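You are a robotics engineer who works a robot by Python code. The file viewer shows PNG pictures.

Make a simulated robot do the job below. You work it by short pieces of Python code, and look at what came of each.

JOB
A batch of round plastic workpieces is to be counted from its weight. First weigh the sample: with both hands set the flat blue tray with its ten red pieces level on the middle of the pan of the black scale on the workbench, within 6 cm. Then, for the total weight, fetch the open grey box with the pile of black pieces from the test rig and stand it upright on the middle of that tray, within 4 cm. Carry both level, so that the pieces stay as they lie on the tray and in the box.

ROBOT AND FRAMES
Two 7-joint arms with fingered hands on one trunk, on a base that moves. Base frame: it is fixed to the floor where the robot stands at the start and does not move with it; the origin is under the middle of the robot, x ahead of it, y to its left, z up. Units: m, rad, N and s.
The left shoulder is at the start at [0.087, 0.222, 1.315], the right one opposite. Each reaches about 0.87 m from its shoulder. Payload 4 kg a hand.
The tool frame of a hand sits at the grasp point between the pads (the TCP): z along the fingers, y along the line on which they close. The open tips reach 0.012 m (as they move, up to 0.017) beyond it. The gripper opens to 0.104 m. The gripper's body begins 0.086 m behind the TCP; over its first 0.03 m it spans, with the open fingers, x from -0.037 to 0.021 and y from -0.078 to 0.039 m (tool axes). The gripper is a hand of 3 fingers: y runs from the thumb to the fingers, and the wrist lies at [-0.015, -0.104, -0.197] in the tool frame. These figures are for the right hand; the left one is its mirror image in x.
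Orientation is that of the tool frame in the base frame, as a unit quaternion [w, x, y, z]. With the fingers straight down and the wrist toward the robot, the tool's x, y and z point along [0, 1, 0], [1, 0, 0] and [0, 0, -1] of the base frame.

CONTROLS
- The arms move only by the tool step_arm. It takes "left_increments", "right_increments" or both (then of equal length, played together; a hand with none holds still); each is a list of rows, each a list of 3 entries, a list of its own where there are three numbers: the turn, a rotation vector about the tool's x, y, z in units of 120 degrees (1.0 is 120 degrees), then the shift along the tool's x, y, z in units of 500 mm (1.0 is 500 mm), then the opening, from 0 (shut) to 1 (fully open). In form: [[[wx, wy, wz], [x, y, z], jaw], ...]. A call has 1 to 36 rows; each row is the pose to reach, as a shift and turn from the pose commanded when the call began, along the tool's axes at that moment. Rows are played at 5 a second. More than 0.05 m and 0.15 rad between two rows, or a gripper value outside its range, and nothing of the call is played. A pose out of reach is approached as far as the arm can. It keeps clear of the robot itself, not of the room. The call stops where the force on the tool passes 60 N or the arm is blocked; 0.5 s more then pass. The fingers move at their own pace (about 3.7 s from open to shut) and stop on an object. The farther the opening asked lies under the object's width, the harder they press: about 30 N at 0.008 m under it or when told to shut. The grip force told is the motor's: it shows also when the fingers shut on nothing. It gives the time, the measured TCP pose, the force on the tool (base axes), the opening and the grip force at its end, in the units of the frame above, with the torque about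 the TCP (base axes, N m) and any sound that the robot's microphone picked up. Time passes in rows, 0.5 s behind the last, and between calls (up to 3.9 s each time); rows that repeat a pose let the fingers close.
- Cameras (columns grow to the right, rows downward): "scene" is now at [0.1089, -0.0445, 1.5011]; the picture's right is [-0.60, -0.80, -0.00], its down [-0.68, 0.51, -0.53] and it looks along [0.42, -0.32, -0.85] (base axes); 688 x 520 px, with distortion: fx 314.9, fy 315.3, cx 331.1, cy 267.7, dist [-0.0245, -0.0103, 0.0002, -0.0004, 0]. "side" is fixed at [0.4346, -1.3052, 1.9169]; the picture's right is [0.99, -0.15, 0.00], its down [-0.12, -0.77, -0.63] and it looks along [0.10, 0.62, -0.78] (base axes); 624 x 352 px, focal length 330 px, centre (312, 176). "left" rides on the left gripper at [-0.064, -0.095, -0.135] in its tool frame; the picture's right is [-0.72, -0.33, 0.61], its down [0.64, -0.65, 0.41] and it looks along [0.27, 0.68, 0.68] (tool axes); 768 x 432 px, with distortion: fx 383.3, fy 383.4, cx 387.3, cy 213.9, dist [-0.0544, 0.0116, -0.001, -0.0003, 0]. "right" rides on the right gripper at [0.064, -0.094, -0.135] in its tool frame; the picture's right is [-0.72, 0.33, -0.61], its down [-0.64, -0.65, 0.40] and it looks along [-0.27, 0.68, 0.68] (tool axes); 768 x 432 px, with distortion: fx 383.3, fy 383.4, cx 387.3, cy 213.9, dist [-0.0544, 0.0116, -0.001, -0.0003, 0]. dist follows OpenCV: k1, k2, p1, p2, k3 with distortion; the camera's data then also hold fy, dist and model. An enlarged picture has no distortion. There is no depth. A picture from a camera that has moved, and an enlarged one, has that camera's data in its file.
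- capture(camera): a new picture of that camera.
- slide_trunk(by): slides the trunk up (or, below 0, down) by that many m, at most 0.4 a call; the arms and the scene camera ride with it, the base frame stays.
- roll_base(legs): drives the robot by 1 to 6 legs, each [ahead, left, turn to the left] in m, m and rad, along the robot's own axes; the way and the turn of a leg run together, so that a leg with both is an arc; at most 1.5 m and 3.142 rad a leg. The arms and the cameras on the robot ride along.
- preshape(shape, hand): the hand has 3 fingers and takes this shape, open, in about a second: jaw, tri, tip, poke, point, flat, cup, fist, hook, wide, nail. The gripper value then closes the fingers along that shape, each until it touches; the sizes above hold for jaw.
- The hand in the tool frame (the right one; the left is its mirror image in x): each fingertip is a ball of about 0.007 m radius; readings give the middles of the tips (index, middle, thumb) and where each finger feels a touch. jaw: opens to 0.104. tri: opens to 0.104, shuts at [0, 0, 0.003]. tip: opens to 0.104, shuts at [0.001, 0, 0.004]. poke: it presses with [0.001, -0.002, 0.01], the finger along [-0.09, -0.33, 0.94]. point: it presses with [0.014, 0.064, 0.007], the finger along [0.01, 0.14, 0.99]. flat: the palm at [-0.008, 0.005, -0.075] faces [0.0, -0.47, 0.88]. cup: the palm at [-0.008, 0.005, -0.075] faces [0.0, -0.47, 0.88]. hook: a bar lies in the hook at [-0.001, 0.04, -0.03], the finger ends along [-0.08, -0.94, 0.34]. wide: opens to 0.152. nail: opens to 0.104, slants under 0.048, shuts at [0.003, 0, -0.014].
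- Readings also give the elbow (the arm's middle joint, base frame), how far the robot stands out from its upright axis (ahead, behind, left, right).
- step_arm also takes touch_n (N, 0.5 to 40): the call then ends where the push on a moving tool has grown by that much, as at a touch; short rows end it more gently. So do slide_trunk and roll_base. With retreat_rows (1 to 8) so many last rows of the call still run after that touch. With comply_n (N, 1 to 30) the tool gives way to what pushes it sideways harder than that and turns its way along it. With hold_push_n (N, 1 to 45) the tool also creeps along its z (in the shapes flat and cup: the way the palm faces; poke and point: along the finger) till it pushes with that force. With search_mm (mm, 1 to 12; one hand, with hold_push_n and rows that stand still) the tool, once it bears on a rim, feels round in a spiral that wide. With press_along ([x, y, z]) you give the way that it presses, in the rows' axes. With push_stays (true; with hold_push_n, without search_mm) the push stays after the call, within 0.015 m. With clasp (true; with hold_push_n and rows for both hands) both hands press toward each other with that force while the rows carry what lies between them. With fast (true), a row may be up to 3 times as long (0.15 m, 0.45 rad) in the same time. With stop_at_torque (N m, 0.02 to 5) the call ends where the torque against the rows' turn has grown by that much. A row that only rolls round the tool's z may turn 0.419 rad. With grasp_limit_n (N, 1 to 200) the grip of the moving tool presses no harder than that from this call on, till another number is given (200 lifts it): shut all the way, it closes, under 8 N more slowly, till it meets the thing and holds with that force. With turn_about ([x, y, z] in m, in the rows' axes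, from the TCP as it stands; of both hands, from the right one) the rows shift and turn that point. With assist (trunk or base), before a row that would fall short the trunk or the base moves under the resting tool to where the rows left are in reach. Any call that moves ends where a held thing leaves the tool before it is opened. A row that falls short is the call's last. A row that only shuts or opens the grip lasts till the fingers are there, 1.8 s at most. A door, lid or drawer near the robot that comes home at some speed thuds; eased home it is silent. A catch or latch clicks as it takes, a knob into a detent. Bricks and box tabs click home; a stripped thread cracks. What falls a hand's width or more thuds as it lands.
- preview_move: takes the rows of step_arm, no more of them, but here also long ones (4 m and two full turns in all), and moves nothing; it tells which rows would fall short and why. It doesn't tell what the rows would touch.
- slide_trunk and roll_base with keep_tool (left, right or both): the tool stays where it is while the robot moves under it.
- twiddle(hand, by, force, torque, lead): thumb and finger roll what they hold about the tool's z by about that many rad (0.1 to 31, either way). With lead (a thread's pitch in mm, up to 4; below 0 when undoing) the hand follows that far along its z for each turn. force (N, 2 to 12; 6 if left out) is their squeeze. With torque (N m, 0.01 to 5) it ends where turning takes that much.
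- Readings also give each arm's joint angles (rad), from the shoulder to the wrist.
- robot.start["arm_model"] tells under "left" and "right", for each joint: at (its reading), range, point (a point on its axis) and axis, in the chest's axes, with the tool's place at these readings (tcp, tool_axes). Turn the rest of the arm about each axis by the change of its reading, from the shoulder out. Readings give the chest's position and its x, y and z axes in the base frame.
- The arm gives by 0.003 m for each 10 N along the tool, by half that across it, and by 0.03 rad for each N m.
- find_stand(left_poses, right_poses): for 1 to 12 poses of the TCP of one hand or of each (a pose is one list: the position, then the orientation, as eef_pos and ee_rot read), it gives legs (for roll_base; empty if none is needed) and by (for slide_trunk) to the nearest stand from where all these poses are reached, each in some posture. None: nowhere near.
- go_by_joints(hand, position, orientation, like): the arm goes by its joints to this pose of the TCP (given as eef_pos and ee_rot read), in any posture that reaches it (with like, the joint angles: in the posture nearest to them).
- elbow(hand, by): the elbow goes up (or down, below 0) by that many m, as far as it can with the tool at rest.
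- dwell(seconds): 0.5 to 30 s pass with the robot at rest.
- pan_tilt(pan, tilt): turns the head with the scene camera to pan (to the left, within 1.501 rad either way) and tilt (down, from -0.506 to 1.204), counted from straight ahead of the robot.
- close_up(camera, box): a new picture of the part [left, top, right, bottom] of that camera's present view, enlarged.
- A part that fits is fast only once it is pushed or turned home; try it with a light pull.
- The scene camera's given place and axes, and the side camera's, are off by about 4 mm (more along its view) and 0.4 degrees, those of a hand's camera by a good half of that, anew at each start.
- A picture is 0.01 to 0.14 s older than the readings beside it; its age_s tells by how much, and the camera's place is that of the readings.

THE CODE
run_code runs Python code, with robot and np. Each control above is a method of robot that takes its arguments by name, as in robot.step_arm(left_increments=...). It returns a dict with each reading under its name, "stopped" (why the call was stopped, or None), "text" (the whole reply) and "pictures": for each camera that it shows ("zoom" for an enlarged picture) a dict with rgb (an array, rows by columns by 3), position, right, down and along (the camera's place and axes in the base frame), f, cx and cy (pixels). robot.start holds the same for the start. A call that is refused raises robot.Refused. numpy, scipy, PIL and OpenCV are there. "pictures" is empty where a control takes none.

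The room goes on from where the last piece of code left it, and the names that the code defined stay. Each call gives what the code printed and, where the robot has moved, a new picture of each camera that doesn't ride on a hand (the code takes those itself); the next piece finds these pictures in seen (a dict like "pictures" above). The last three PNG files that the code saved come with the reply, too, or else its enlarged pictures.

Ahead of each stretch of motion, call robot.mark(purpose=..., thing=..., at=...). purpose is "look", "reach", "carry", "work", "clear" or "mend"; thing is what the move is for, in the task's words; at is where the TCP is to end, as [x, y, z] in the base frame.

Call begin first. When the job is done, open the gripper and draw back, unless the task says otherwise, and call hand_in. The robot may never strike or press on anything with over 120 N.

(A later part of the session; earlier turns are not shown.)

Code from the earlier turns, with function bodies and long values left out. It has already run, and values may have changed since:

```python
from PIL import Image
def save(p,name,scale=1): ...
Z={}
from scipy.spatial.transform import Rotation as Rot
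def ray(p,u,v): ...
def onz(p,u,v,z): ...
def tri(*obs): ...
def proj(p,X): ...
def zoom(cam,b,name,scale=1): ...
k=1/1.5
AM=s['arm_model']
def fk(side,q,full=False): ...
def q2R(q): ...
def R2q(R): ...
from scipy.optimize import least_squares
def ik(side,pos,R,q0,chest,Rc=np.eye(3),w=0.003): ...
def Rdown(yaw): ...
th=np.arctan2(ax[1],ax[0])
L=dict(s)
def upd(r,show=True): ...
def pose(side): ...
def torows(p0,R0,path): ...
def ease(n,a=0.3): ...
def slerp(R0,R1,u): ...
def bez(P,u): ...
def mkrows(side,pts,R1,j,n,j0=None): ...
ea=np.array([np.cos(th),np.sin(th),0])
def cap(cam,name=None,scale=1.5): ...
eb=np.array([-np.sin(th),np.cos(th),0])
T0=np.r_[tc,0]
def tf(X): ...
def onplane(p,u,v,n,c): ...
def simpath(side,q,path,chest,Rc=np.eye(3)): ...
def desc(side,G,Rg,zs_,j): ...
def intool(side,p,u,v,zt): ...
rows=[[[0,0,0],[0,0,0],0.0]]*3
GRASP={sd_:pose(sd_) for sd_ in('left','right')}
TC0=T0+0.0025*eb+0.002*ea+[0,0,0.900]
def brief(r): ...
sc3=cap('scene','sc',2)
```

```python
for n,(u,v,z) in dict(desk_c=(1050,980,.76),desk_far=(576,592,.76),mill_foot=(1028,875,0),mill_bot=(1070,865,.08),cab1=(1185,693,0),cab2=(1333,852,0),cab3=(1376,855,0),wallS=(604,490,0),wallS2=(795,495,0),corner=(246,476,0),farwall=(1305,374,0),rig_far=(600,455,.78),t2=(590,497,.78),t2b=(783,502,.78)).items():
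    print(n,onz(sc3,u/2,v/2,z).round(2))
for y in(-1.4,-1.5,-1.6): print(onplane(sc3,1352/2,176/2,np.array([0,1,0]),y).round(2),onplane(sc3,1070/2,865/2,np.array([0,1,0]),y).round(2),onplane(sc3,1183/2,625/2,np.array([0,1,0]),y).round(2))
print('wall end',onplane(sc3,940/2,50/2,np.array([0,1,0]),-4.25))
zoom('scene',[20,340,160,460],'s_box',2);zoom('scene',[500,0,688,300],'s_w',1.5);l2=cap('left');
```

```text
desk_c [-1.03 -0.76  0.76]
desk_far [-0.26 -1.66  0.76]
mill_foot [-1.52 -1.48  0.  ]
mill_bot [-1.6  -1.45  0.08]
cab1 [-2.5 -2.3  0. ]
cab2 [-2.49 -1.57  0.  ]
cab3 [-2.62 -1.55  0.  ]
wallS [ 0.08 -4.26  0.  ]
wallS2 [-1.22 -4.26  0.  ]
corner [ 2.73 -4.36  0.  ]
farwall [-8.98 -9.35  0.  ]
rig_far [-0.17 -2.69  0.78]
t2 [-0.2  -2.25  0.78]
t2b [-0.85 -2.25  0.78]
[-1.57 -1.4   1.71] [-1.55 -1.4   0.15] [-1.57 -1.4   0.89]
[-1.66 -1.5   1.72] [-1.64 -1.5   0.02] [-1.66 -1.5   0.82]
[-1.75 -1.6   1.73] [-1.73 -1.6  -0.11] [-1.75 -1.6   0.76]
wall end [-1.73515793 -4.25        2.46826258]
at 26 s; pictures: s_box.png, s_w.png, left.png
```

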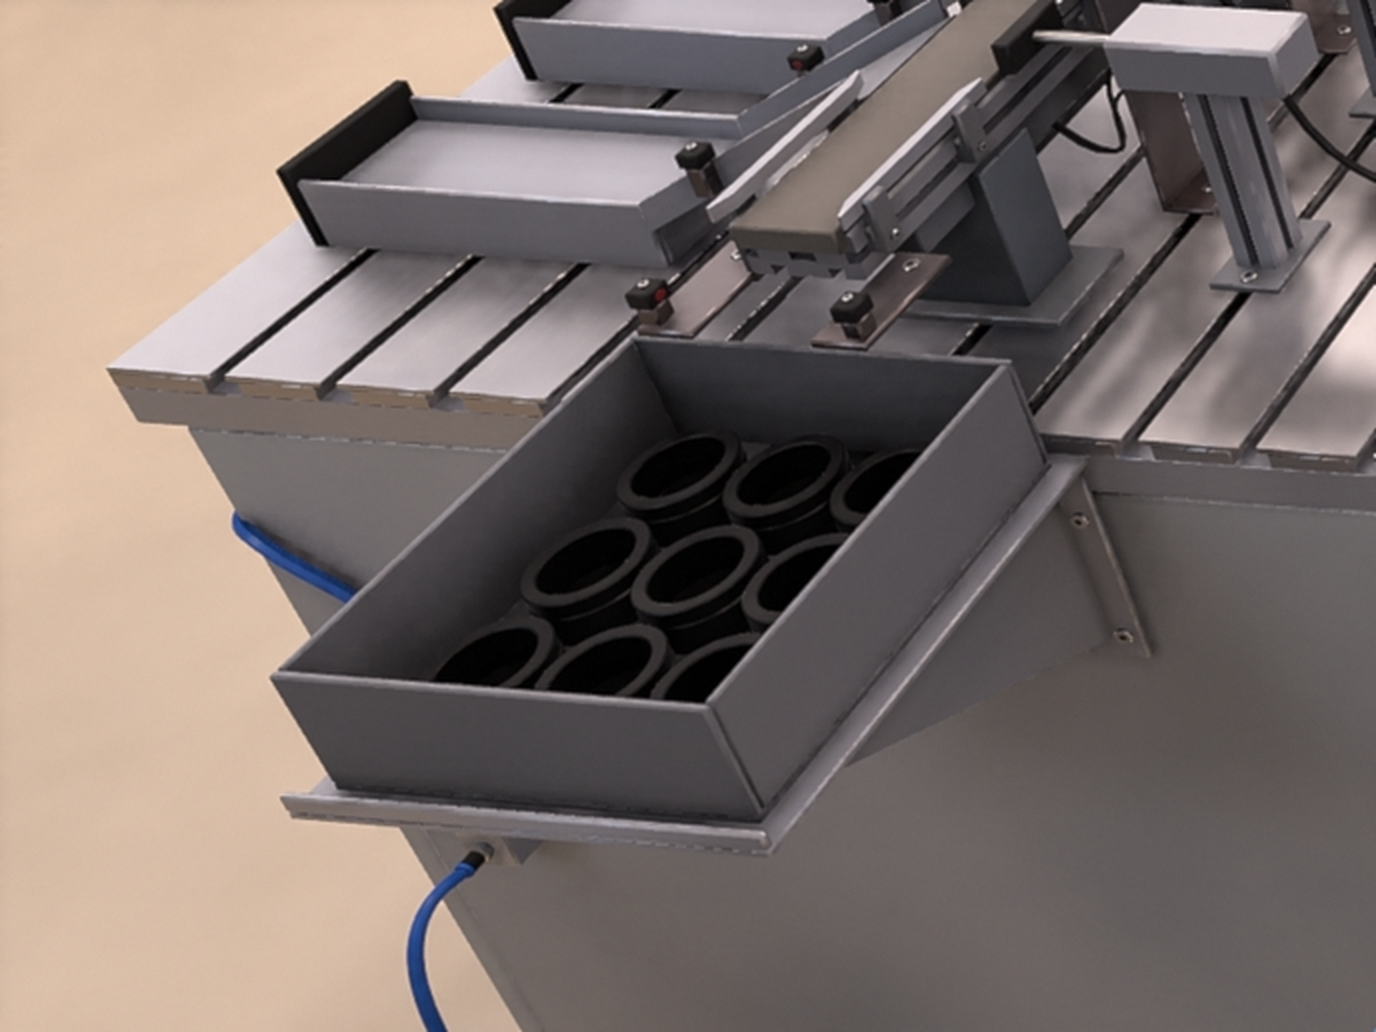

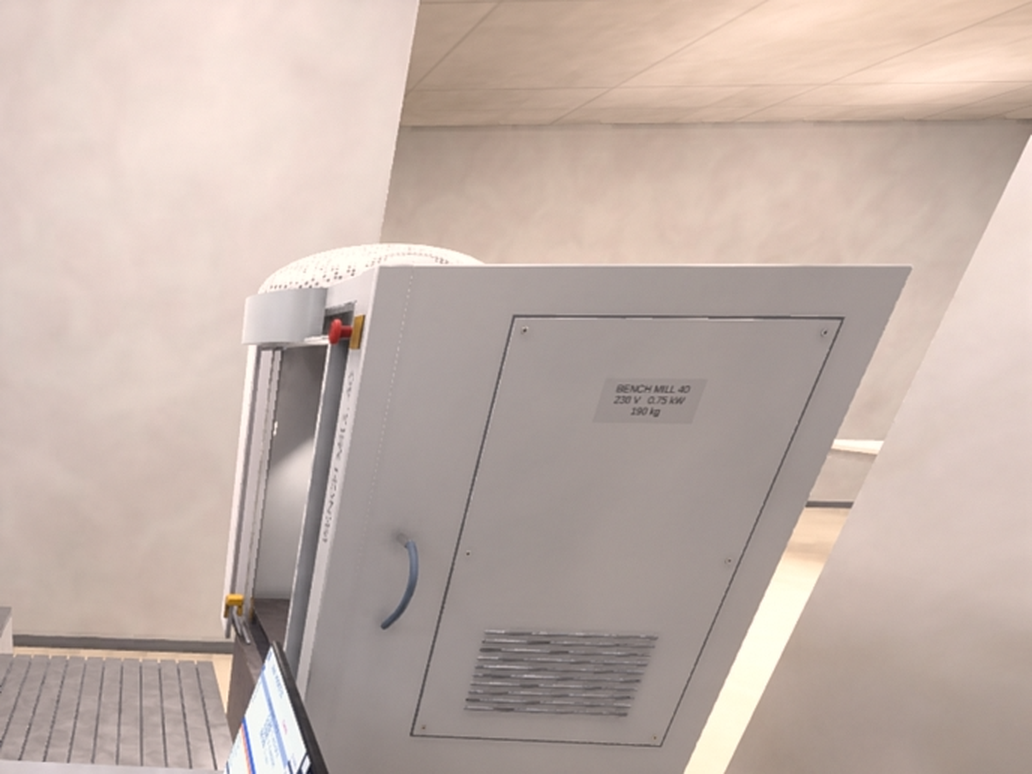

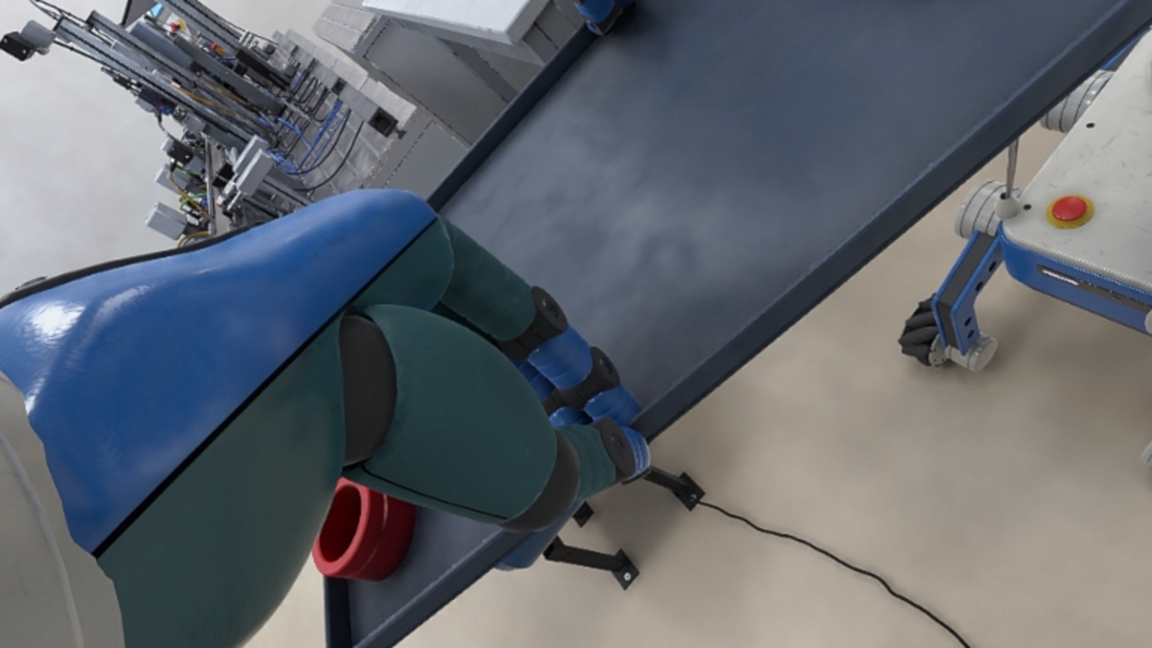

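```python
SBX=Z['s_box'];B2=Z['box2']
BOX={}
for n,a,b in(('NE',(273,675),(714,135)),('NW',(710,706),(297,190)),('SW',(1009,362),(269,611)),('SE',(635,336),(722,546)),('SWb',(1050,464),(312,655)),('lipNE',(281,796),(757,164)),('sensE',(645,286),(589,462)),('sensW',(849,298),(346,498)),('beltE',(732,228),(524,531)),('beltW',(836,235),(398,547)),('plateW',(812,341),(410,491)),('plateE',(690,335),(550,470))):
    BOX[n]=tri((SBX,a[0]/2,a[1]/2),(B2,b[0]/2,b[1]/2));print(n,BOX[n])
def Rz(a): return Rot.from_rotvec([0,0,a]).as_matrix()
OFF={sd_:(Rz(-th)@(GRASP[sd_][0]-TC0),Rz(-th)@GRASP[sd_][1]) for sd_ in GRASP};print({a:b[0] for a,b in OFF.items()})
def ik_el(side,pos,R,q0,ey):
    rg=np.array(AM[side]['range']);q0=np.clip(q0,rg[:,0]+1e-3,rg[:,1]-1e-3)
    def f(q):
        p,Rr,pts=fk(side,q,True);return np.r_[p-pos,0.3*Rot.from_matrix(Rr@R.T).as_rotvec(),0.1*(pts[3][1]-ey),1e-4*(q-q0)]
    r=least_squares(f,q0,bounds=(rg[:,0],rg[:,1]));return r.x,np.linalg.norm(r.fun[:6]),fk(side,r.x,True)[2][3]
for cx,dz,yaw in((0.49,-0.405,th),(0.49,-0.53,th),(0.49,-0.53,0),(0.50,-0.55,0),(0.47,-0.55,0),(0.52,-0.55,0.2)):
    print(cx,dz,yaw)
    for sd_,sg in(('left',1),('right',-1)):
        path=[(np.array([0.49+(cx-0.49)*u,0,-0.405+(dz+0.405)*u])+Rz(th+(yaw-th)*u)@OFF[sd_][0],Rz(th+(yaw-th)*u)@OFF[sd_][1]) for u in np.linspace(0,1,6)]
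        o=simpath(sd_,L[sd_+'_joint angles'],path,np.zeros(3))[-1]
        q,e,el=ik_el(sd_,*path[-1],o[0],sg*0.24)
        print('  ',sd_,o[0].round(2),round(o[1],4),o[2][3].round(3),'| tucked',q.round(2),round(e,4),el.round(3))
r2=cap('right')
```

```text
NE (array([ 0.2948, -0.8125,  0.8308]), [0.0009, 0.0009])
NW (array([ 0.1347, -0.8109,  0.831 ]), [0.0007, 0.0007])
SW (array([ 0.1339, -0.9651,  0.8299]), [0.0016, 0.0016])
SE (array([ 0.2927, -0.9674,  0.8303]), [0.0013, 0.0013])
SWb (array([ 0.1343, -0.9654,  0.7725]), [0.0013, 0.0013])
lipNE (array([ 0.3054, -0.8036,  0.779 ]), [0.0014, 0.0014])
sensE (array([ 0.2542, -0.9477,  0.8793]), [0.001, 0.001])
sensW (array([ 0.1713, -0.9472,  0.8793]), [0.0012, 0.0012])
beltE (array([ 0.2339, -0.9705,  0.8884]), [0.0012, 0.0012])
beltW (array([ 0.1913, -0.9696,  0.8881]), [0.0006, 0.0006])
plateW (array([ 0.1886, -0.942 ,  0.8609]), [0.001, 0.001])
plateE (array([ 0.2375, -0.9419,  0.861 ]), [0.0013, 0.0013])
{'left': array([0.04982197, 0.10427855, 0.0143    ]), 'right': array([-0.05031639, -0.10602073,  0.0144    ])}
0.49 -0.405 -0.271115105330641
   left [ 0.77  0.47 -0.62  1.17  1.43 -1.46 -1.35] 0.0 [ 0.32   0.324 -0.185] | tucked [ 0.65  0.13 -0.06  1.17  0.86 -1.79 -1.5 ] 0.0 [ 0.296  0.24  -0.233]
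   right [ 0.18  0.59 -0.47  2.05  0.99 -1.31 -0.58] 0.0 [ 0.152 -0.387 -0.262] | tucked [ 0.03  0.06 -0.12  2.04  0.67 -1.72 -0.95] 0.0 [ 0.107 -0.24  -0.317]
0.49 -0.53 -0.271115105330641
   left [ 0.77  0.29 -0.66  0.71  1.41 -1.29 -1.69] 0.0 [ 0.322  0.269 -0.203] | tucked [ 0.71  0.16 -0.25  0.7   1.01 -1.43 -1.74] 0.0 [ 0.309  0.24  -0.221]
   right [ 0.11  0.51 -0.57  1.73  0.95 -1.06 -0.83] 0.0 [ 0.13  -0.364 -0.281] | tucked [-0.05  0.07 -0.16  1.72  0.65 -1.4  -1.17] 0.0 [ 0.082 -0.24  -0.319]
0.49 -0.53 0
   left [ 0.56  0.43 -0.63  1.1   1.32 -1.16 -1.32] 0.0 [ 0.268  0.326 -0.236] | tucked [ 0.45  0.09 -0.02  1.09  0.76 -1.47 -1.51] 0.0 [ 0.239  0.24  -0.274]
   right [ 0.25  0.52 -0.57  1.55  1.17 -1.18 -1.16] 0.0 [ 0.176 -0.363 -0.268] | tucked [ 0.11  0.06 -0.07  1.54  0.72 -1.57 -1.45] 0.0 [ 0.135 -0.24  -0.313]
0.5 -0.55 0
   left [ 0.6   0.38 -0.63  0.96  1.35 -1.13 -1.41] 0.0 [ 0.279  0.309 -0.234] | tucked [ 0.5   0.1  -0.04  0.95  0.79 -1.4  -1.56] 0.0 [ 0.255  0.24  -0.264]
   right [ 0.28  0.49 -0.58  1.45  1.18 -1.16 -1.23] 0.0 [ 0.185 -0.352 -0.27 ] | tucked [ 0.15  0.07 -0.06  1.44  0.73 -1.52 -1.49] 0.0 [ 0.146 -0.24  -0.31 ]
0.47 -0.55 0
   left [ 0.5   0.43 -0.64  1.13  1.31 -1.12 -1.33] 0.0 [ 0.253  0.33  -0.246] | tucked [ 0.39  0.08 -0.03  1.12  0.75 -1.45 -1.53] 0.0 [ 0.221  0.24  -0.284]
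   right [ 0.2   0.52 -0.59  1.55  1.15 -1.14 -1.19] 0.0 [ 0.16  -0.364 -0.273] | tucked [ 0.05  0.06 -0.08  1.54  0.71 -1.53 -1.48] 0.0 [ 0.116 -0.24  -0.316]
0.52 -0.55 0.2
   left [ 0.51  0.42 -0.61  1.09  1.27 -1.03 -1.19] 0.0 [ 0.255  0.327 -0.245] | tucked [ 0.41  0.08  0.    1.09  0.73 -1.34 -1.4 ] 0.0 [ 0.228  0.24  -0.28 ]
   right [ 0.45  0.43 -0.58  1.17  1.28 -1.28 -1.51] 0.0 [ 0.24  -0.327 -0.253] | tucked [ 0.35  0.08 -0.03  1.17  0.75 -1.58 -1.7 ] 0.0 [ 0.211 -0.24  -0.287]
at 26 s; pictures: right.png
```

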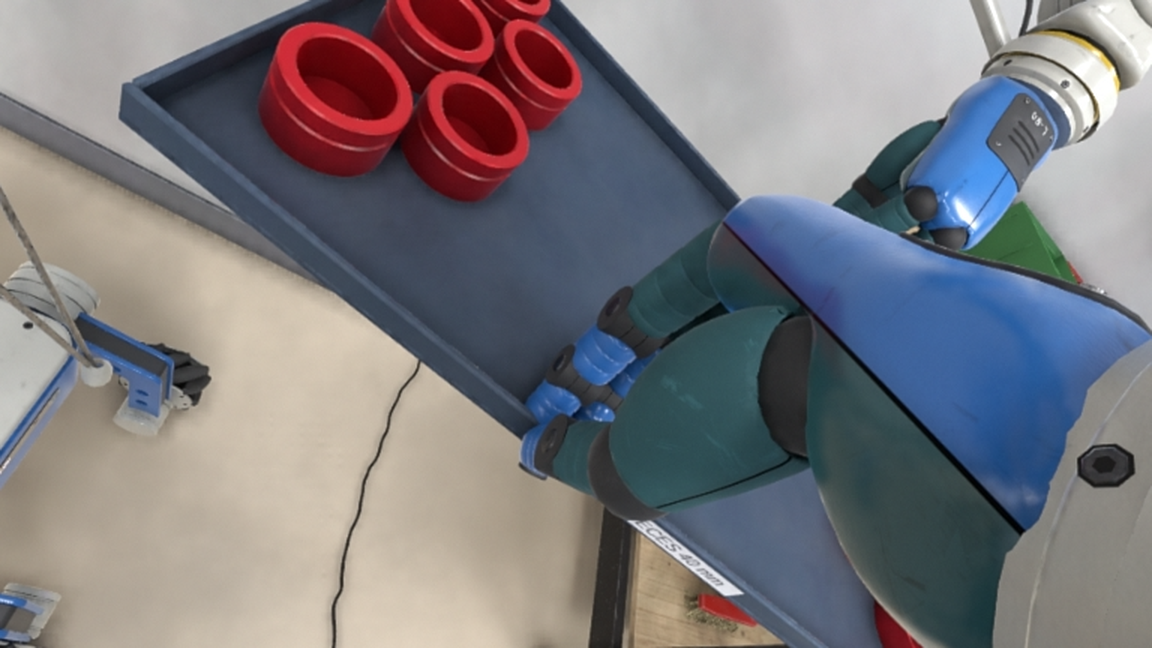

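```python
REF={'left':Z['zl'],'right':Z['zr']}
def slipcheck():
    ims=[]
    for sd_,b in(('left',[380,200,620,380]),('right',[200,200,480,420])):
        z=robot.close_up(camera=sd_,box=b)['pictures']['zoom']
        ims.append(np.hstack([REF[sd_]['rgb'],z['rgb']]));print(sd_,L[sd_+'_fingertips'])
    Image.fromarray(np.vstack(ims).astype(np.uint8)).save('slip.png')
slipcheck()
```

```text
left [[-0.0053, 0.0064, 0.0045], [0.0074, 0.0069, 0.004], [-0.0014, -0.0047, 0.0021]]
right [[0.0059, 0.0063, 0.0041], [-0.0075, 0.0064, 0.0036], [0.0012, -0.0049, 0.0023]]
at 26 s; pictures: slip.png
```

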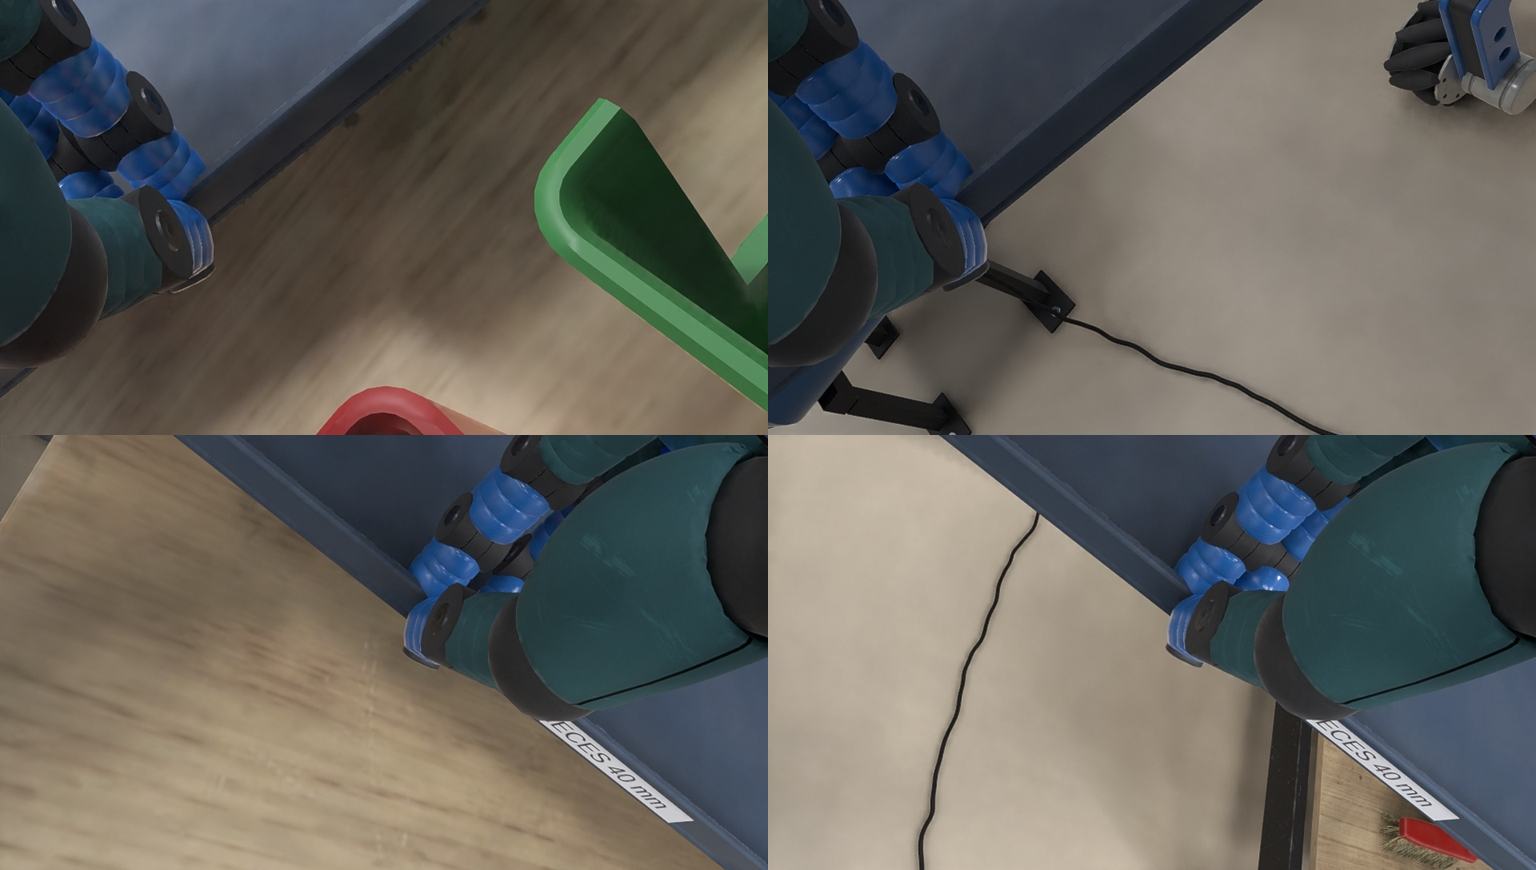

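```python
robot.mark(purpose='carry',thing='flat blue tray',at=[1.53,-0.18,0.937])
brief(robot.elbow(hand='right',by=-0.055))
brief(robot.elbow(hand='left',by=-0.048))
print(L['left_joint angles'],L['right_joint angles'])
slipcheck()
```

```text
stopped: None | t 27.4 | base [-0.6281, -0.188, -0.009] | out [0.664, 0.319, 0.408, 0.338]
left [-0.0631, -0.1054, 0.9647] [0.0, 0.99, -0.139, -0.001] F [-0.3, -1.3, -2.7] M [-0.03, 0.04, -0.08] grip 30.2 0.0 [[-0.005, 0.0029, 0.0047], [0.0126, 0.002, 0.0032], [-0.0003, 0.0, 0.0016]] elbow [-0.3062, 0.1347, 1.1696]
right [-0.2147, -0.2801, 0.9631] [-0.001, 0.137, 0.991, 0.001] F [1.8, 2.2, -2.5] M [0.07, -0.02, 0.05] grip 30.2 0.0 [[0.0063, 0.0025, 0.0038], [-0.0097, 0.0019, 0.0034], [0.0008, -0.0005, 0.0031]] elbow [-0.5208, -0.465, 1.0421]
stopped: None | t 28.7 | base [-0.6281, -0.188, -0.008] | out [0.662, 0.318, 0.322, 0.339]
left [-0.0633, -0.1054, 0.9644] [0.001, 0.99, -0.139, -0.001] F [-1.0, -1.6, -1.0] M [-0.04, 0.03, -0.05] grip 29.7 0.0 [[-0.0057, 0.0036, 0.0041], [0.0133, 0.0018, 0.0027], [-0.0001, -0.0007, 0.0024]] elbow [-0.3325, 0.066, 1.1247]
right [-0.2146, -0.2804, 0.9632] [0.0, 0.137, 0.991, 0.001] F [0.7, 1.2, -2.6] M [0.09, -0.02, 0.1] grip 29.7 0.0 [[0.0066, 0.0027, 0.0043], [-0.0128, 0.0031, 0.0038], [0.0009, 0.0002, 0.0025]] elbow [-0.5181, -0.4642, 1.0429]
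[0.641, 0.19, -0.15, 1.204, 0.963, -1.749, -1.449] [0.038, 0.185, -0.197, 2.056, 0.745, -1.644, -0.848]
left [[-0.0052, 0.0059, 0.0038], [0.013, 0.0072, 0.0024], [-0.0003, -0.0051, 0.0019]]
right [[0.0073, 0.0067, 0.0042], [-0.0125, 0.007, 0.004], [0.0012, -0.0049, 0.0023]]
at 29 s; pictures: scene, side, slip.png
```

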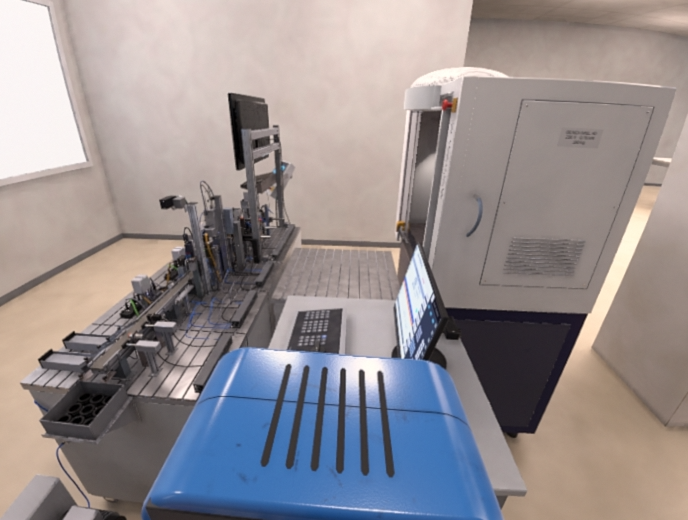

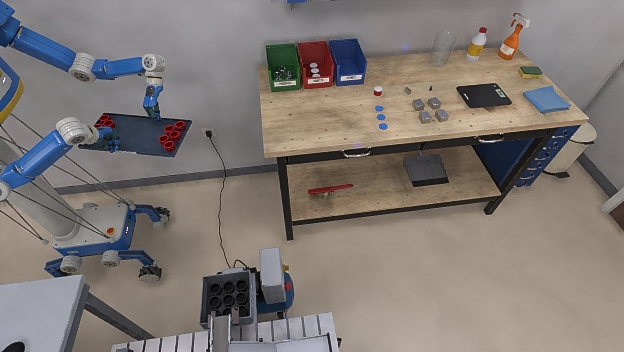

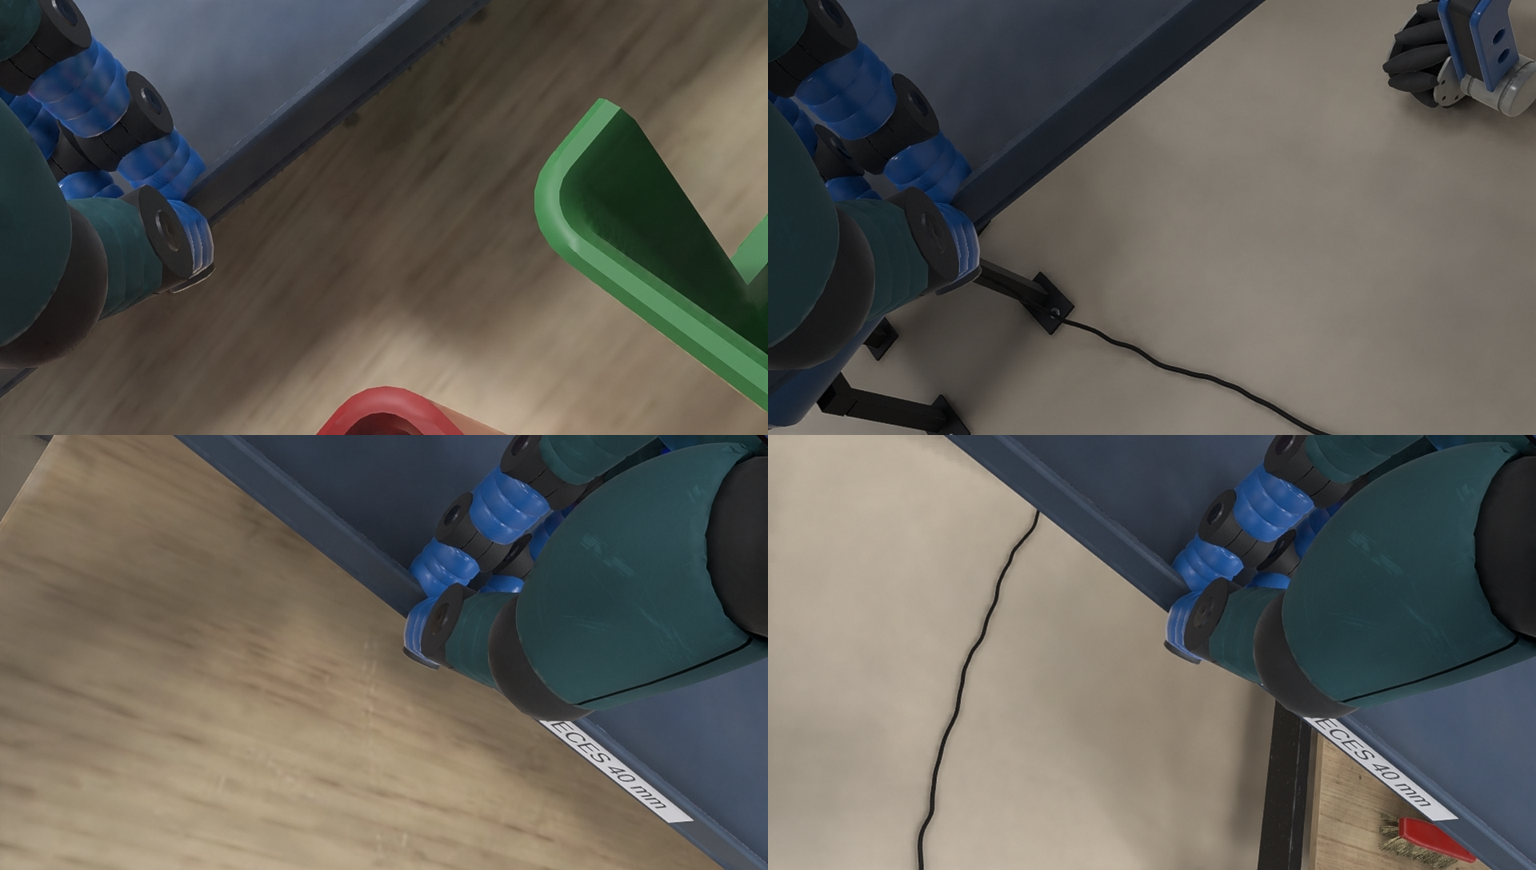

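```python
def legs_to(wps,start=None):
    cur=np.array(start if start is not None else L['robot x, y, heading'],float);out=[]
    for w in wps:
        d=Rz(-cur[2])[:2,:2]@(np.array(w[:2])-cur[:2]);a=(w[2]-cur[2]+np.pi)%(2*np.pi)-np.pi
        if abs(a)>1e-6:
            V=np.array([[np.sin(a),-(1-np.cos(a))],[1-np.cos(a),np.sin(a)]])/a;d=np.linalg.solve(V,d)
        out.append([float(d[0]),float(d[1]),float(a)]);cur=np.array(w,float)
    return out
lg=legs_to([[-0.85,-0.2,-0.7]]);print(lg)
brief(robot.roll_base(legs=lg))
sc4=cap('scene','sc',2);slipcheck()
```

```text
[[-0.2081084866249331, -0.08996239896746161, -0.6920000000000002]]
stopped: None | t 31.7 | base [-0.8555, -0.1947, -0.701] | out [0.663, 0.336, 0.322, 0.338]
left [-0.3664, -0.4964, 0.9634] [-0.001, 0.885, -0.466, -0.001] F [-1.2, -0.5, -2.3] M [-0.03, 0.05, -0.02] grip 29.8 0.0 [[-0.0067, 0.0022, 0.0042], [0.0122, 0.0023, 0.0037], [0.0005, -0.0011, 0.0025]] elbow [-0.4626, -0.193, 1.1211]
right [-0.5946, -0.534, 0.9633] [0.0, 0.466, 0.885, 0.0] F [3.0, 0.2, -1.6] M [0.05, 0.01, 0.02] grip 30.0 0.0 [[0.0072, 0.003, 0.0039], [-0.0082, 0.0016, 0.0041], [0.0012, -0.0011, 0.0019]] elbow [-0.9491, -0.4815, 1.0415]
left [[-0.0064, 0.0059, 0.0041], [0.0117, 0.0066, 0.0027], [-0.0003, -0.0051, 0.0019]]
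right [[0.0073, 0.0067, 0.0042], [-0.0081, 0.0079, 0.0042], [0.0012, -0.0049, 0.0023]]
at 32 s; pictures: scene, side, sc.png, slip.png
```

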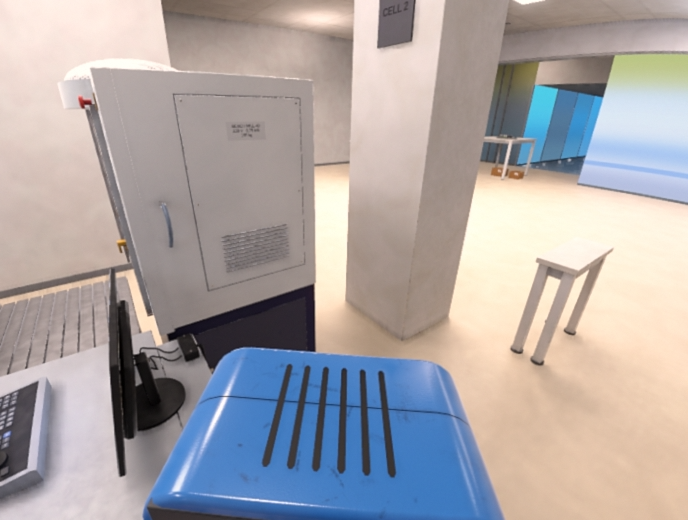

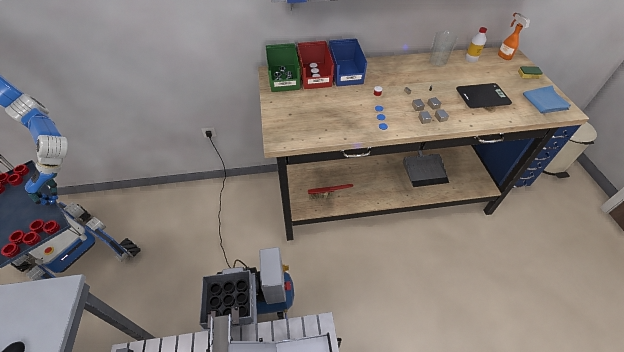

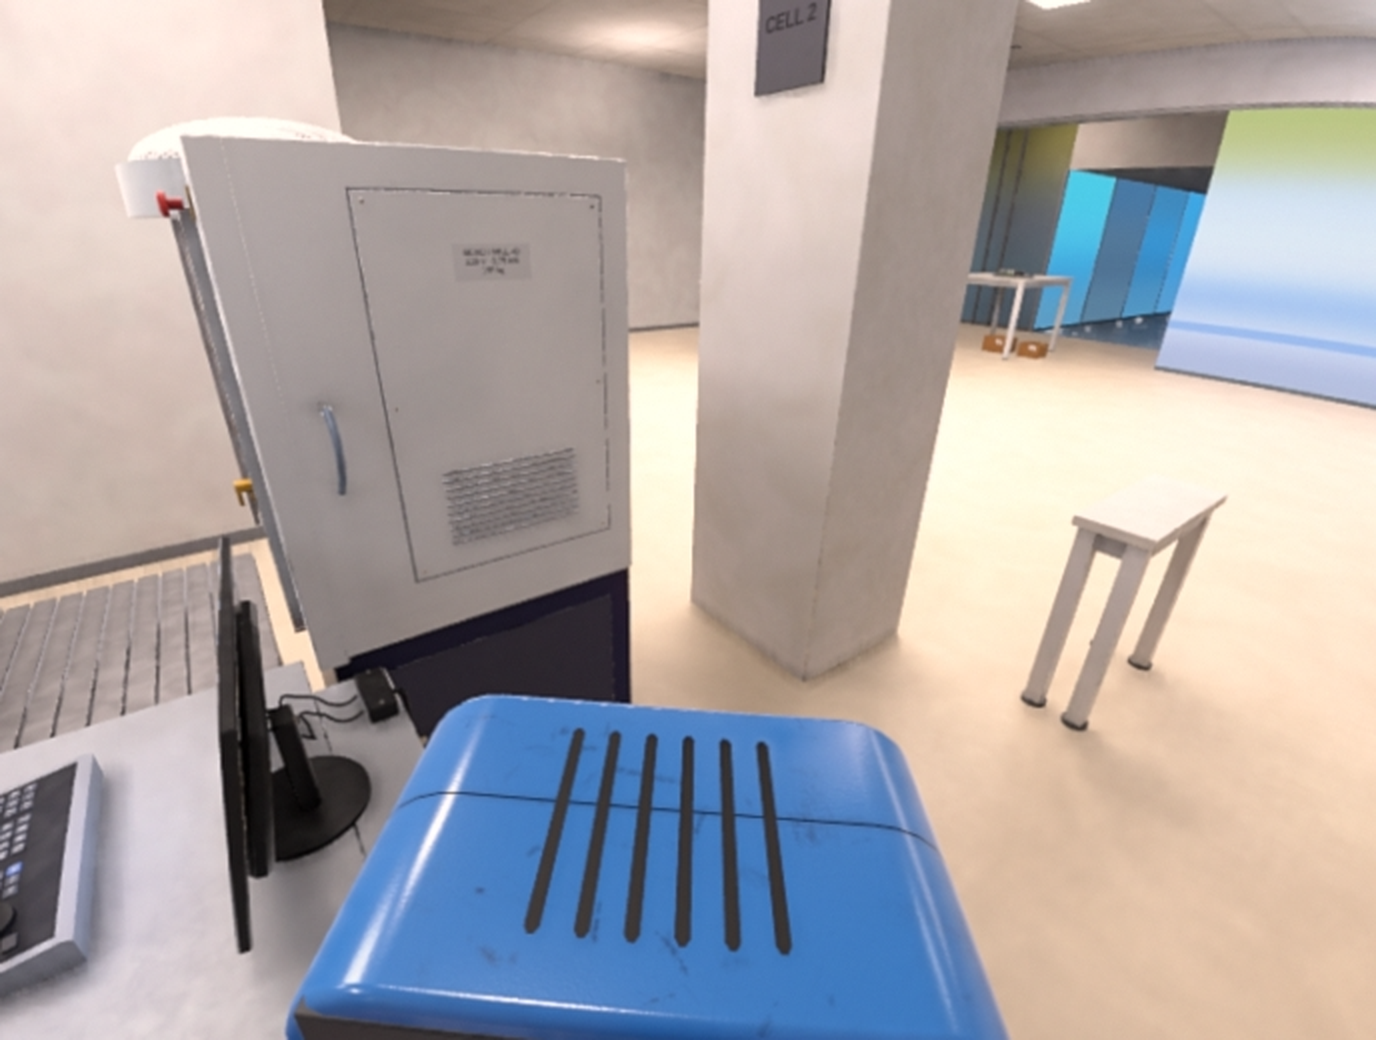

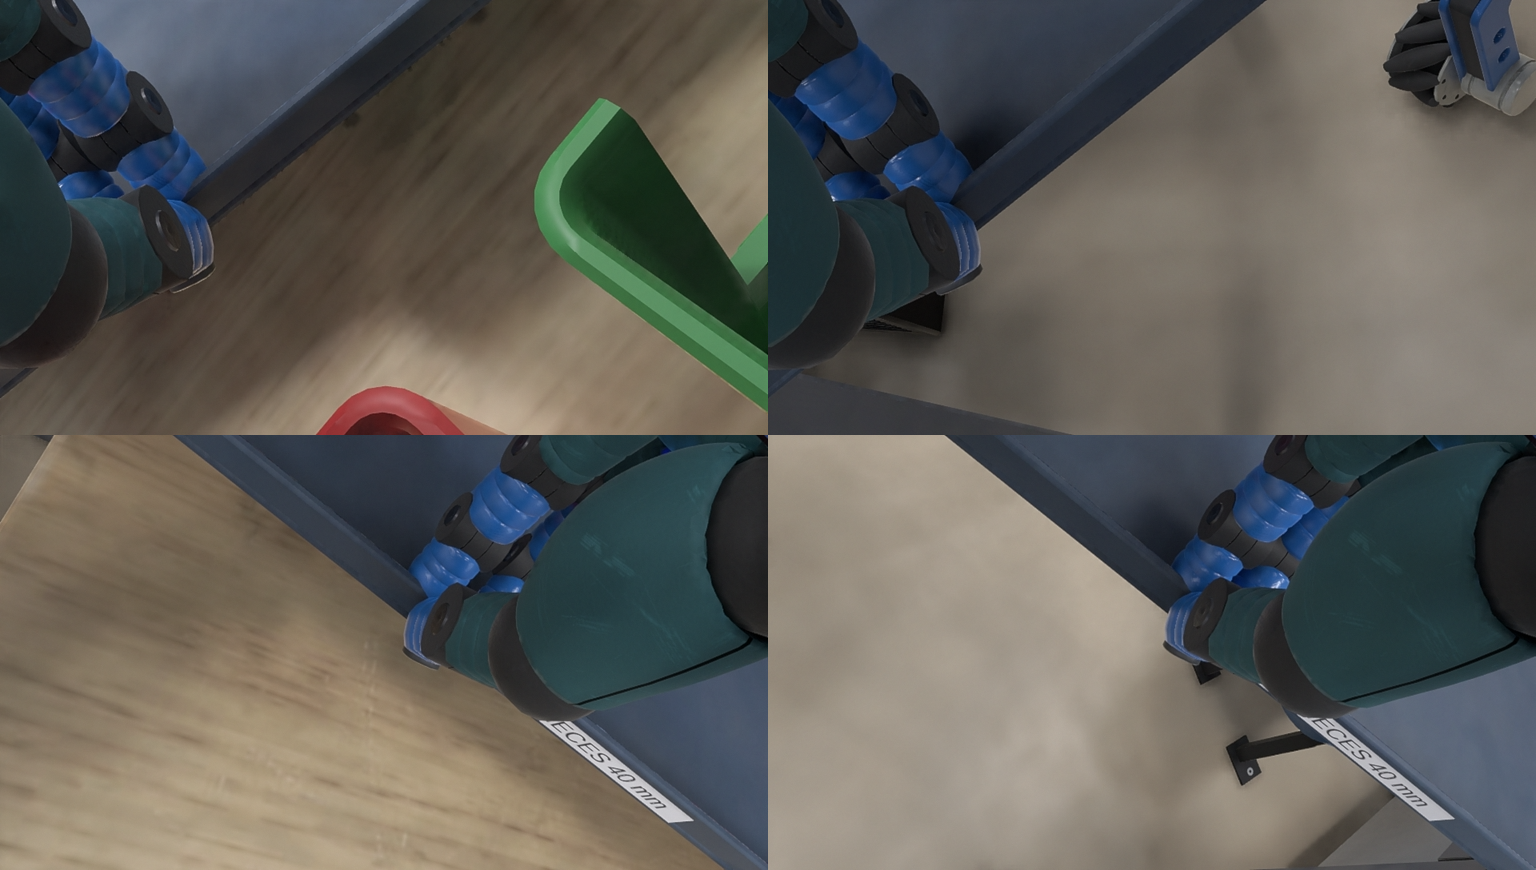

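```python
for n,(u,v) in dict(p1=(692,602),p2=(804,679),p3=(898,632),t1=(1033,702),t2=(1073,725),t3=(1139,664)).items(): print(n,onz(sc4,u/2,v/2,0).round(2))
print('mill top',tri((sc3,1352/2,176/2),(sc4,626/2,159/2)),'monitor',tri((sc3,838/2,487/2),(sc4,222/2,540/2)),onz(sc4,310/2,805/2,.77),onz(sc4,243/2,948/2,.87))
OB=dict(desk=[-1.04,-0.26,-1.66,-0.74],monitor=[-0.9,-0.74,-1.45,-0.8],mill=[-1.64,-0.85,-2.5,-1.44],pillar=[-3.1,-2.48,-2.3,-1.55],wallN=[-2.5,2.8,0.325,0.5],tab=[-3.7,-2.75,-0.95,-0.6],rig=[-0.17,0.6,-2.7,-0.97],wallS=[-1.75,2.8,-4.4,-4.24],bench=[0.38,1.88,-0.34,0.31],comp=[0.05,0.47,-0.9,-0.56],wallE=[2.68,2.9,-4.4,0.5])
def rect(x0,x1,y0,y1,n=12):
    t=np.linspace(0,1,n);return np.array([[x0+(x1-x0)*a,y] for a in t for y in(y0,y1)]+[[x,y0+(y1-y0)*a] for a in t for x in(x0,x1)])
BODY=rect(-0.33,0.31,-0.27,0.27);UP=np.vstack([rect(-0.1,0.36,-0.34,0.325),rect(0.3,0.67,-0.26,0.26),rect(.5,.715,-0.16,0.05)])
def clearance(legs,start=None,up=None,low=('desk','bench','comp')):
    cur=np.array(start if start is not None else L['robot x, y, heading'],float);best={}
    up=UP if up is None else up
    for lg in legs:
        for i in range(50):
            cur[:2]+=Rz(cur[2]+lg[2]/100)[:2,:2]@np.array(lg[:2])/50;cur[2]+=lg[2]/50
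            for n,(x0,x1,y0,y1) in OB.items():
                P=(BODY if n in low else np.vstack([BODY,up]))@Rz(cur[2])[:2,:2].T+cur[:2]
                d=np.hypot(np.maximum(0,np.maximum(x0-P[:,0],P[:,0]-x1)),np.maximum(0,np.maximum(y0-P[:,1],P[:,1]-y1))).min()
                best[n]=min(best.get(n,9),d)
    return {n:round(float(d),3) for n,d in best.items() if d<0.5},cur.round(3)
lg=legs_to([[-1.5,-0.22,-0.95],[-2.05,-0.6,-np.pi/2]]);print(lg,clearance(lg))
```

```text
p1 [-2.5 -2.3  0. ]
p2 [-2.5  -1.59  0.  ]
p3 [-3.09 -1.57  0.  ]
t1 [-3.11 -0.98  0.  ]
t2 [-3.1  -0.83  0.  ]
t3 [-3.71 -0.82  0.  ]
mill top (array([-1.6036, -1.4363,  1.7182]), [0.0044, 0.0044]) monitor (array([-0.8253, -1.3842,  1.1762]), [0.003, 0.003]) [-0.82907034 -1.21604396  0.77      ] [-0.73104401 -0.92968145  0.87      ]
[[-0.4195836635404701, -0.4920630470639763, -0.2490000000000001], [0.1969979403572912, -0.650173174786394, -0.6207963267948964]] ({'desk': 0.109, 'monitor': 0.0, 'mill': 0.211, 'pillar': 0.328, 'wallN': 0.102, 'tab': 0.36, 'rig': 0.318}, array([-2.05 , -0.6  , -1.571]))
at 32 s; pictures: none, as the robot has not moved
```

```python
OB['monitor']=[-0.9,-0.72,-1.45,-0.87];OB['tab']=[-3.8,-3.0,-1.05,-0.75];OB['mill'][0]=-1.62
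lg=legs_to([[-1.55,-0.2,-0.7],[-2.04,-0.6,-np.pi/2]]);c=clearance(lg);print(lg,c)
assert min(c[0].values())>0.07
brief(robot.roll_base(legs=lg))
upd(robot.pan_tilt(pan=0.0,tilt=0.55),False)
sc5=cap('scene','sc',2);slipcheck()
```

```text
[[-0.5275427699223116, -0.45172669402994714, 0.0009999999999998899], [0.16105336965910222, -0.632797390770698, -0.8707963267948964]] ({'desk': 0.137, 'monitor': 0.042, 'mill': 0.214, 'pillar': 0.333, 'wallN': 0.101, 'rig': 0.319}, array([-2.04 , -0.6  , -1.571]))
Traceback (most recent call last):
  File "code32", line 4, in <module>
    assert min(c[0].values())>0.07
           ^^^^^^^^^^^^^^^^^^^^^^^
AssertionError
at 32 s; pictures: none, as the robot has not moved
```

```python
UP=np.vstack([rect(-0.1,0.25,-0.34,0.325),rect(0.2,0.47,-0.30,0.325),rect(0.3,0.67,-0.17,0.27),rect(.5,.715,-0.10,0.05)])
c=clearance(lg);print(lg,c)
assert min(c[0].values())>0.07
brief(robot.roll_base(legs=lg))
upd(robot.pan_tilt(pan=0.0,tilt=0.55),False)
sc5=cap('scene','sc',2);slipcheck()
```

```text
[[-0.5275427699223116, -0.45172669402994714, 0.0009999999999998899], [0.16105336965910222, -0.632797390770698, -0.8707963267948964]] ({'desk': 0.137, 'monitor': 0.11, 'mill': 0.211, 'pillar': 0.389, 'wallN': 0.101, 'rig': 0.322}, array([-2.04 , -0.6  , -1.571]))
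stopped: None | t 39.3 | base [-2.0323, -0.6212, -1.551] | out [0.662, 0.347, 0.321, 0.339]
left [-1.9396, -1.1858, 0.9641] [0.001, -0.612, 0.791, 0.001] F [-0.5, 0.2, -2.4] M [0.01, 0.06, 0.0] grip 29.8 0.0 [[-0.005, 0.0025, 0.005], [0.0125, 0.0025, 0.0034], [0.0004, -0.0012, 0.0025]] elbow [-1.7714, -0.9124, 1.1256]
right [-2.1174, -1.0377, 0.9642] [0.0, 0.79, 0.613, 0.001] F [1.0, -1.3, -1.7] M [0.0, -0.06, 0.02] grip 30.3 0.0 [[0.0071, 0.0029, 0.0043], [-0.0079, 0.0031, 0.0044], [0.0023, 0.0003, 0.0015]] elbow [-2.3138, -0.7396, 1.0404]
>> cut short: leg 2
left [[-0.0049, 0.0053, 0.0032], [0.0117, 0.0066, 0.0027], [0.0006, -0.0052, 0.0019]]
right [[0.0073, 0.0067, 0.0042], [-0.0134, 0.0059, 0.0031], [-0.0004, -0.0048, 0.0013]]
at 41 s; pictures: scene, side, sc.png, slip.png
```

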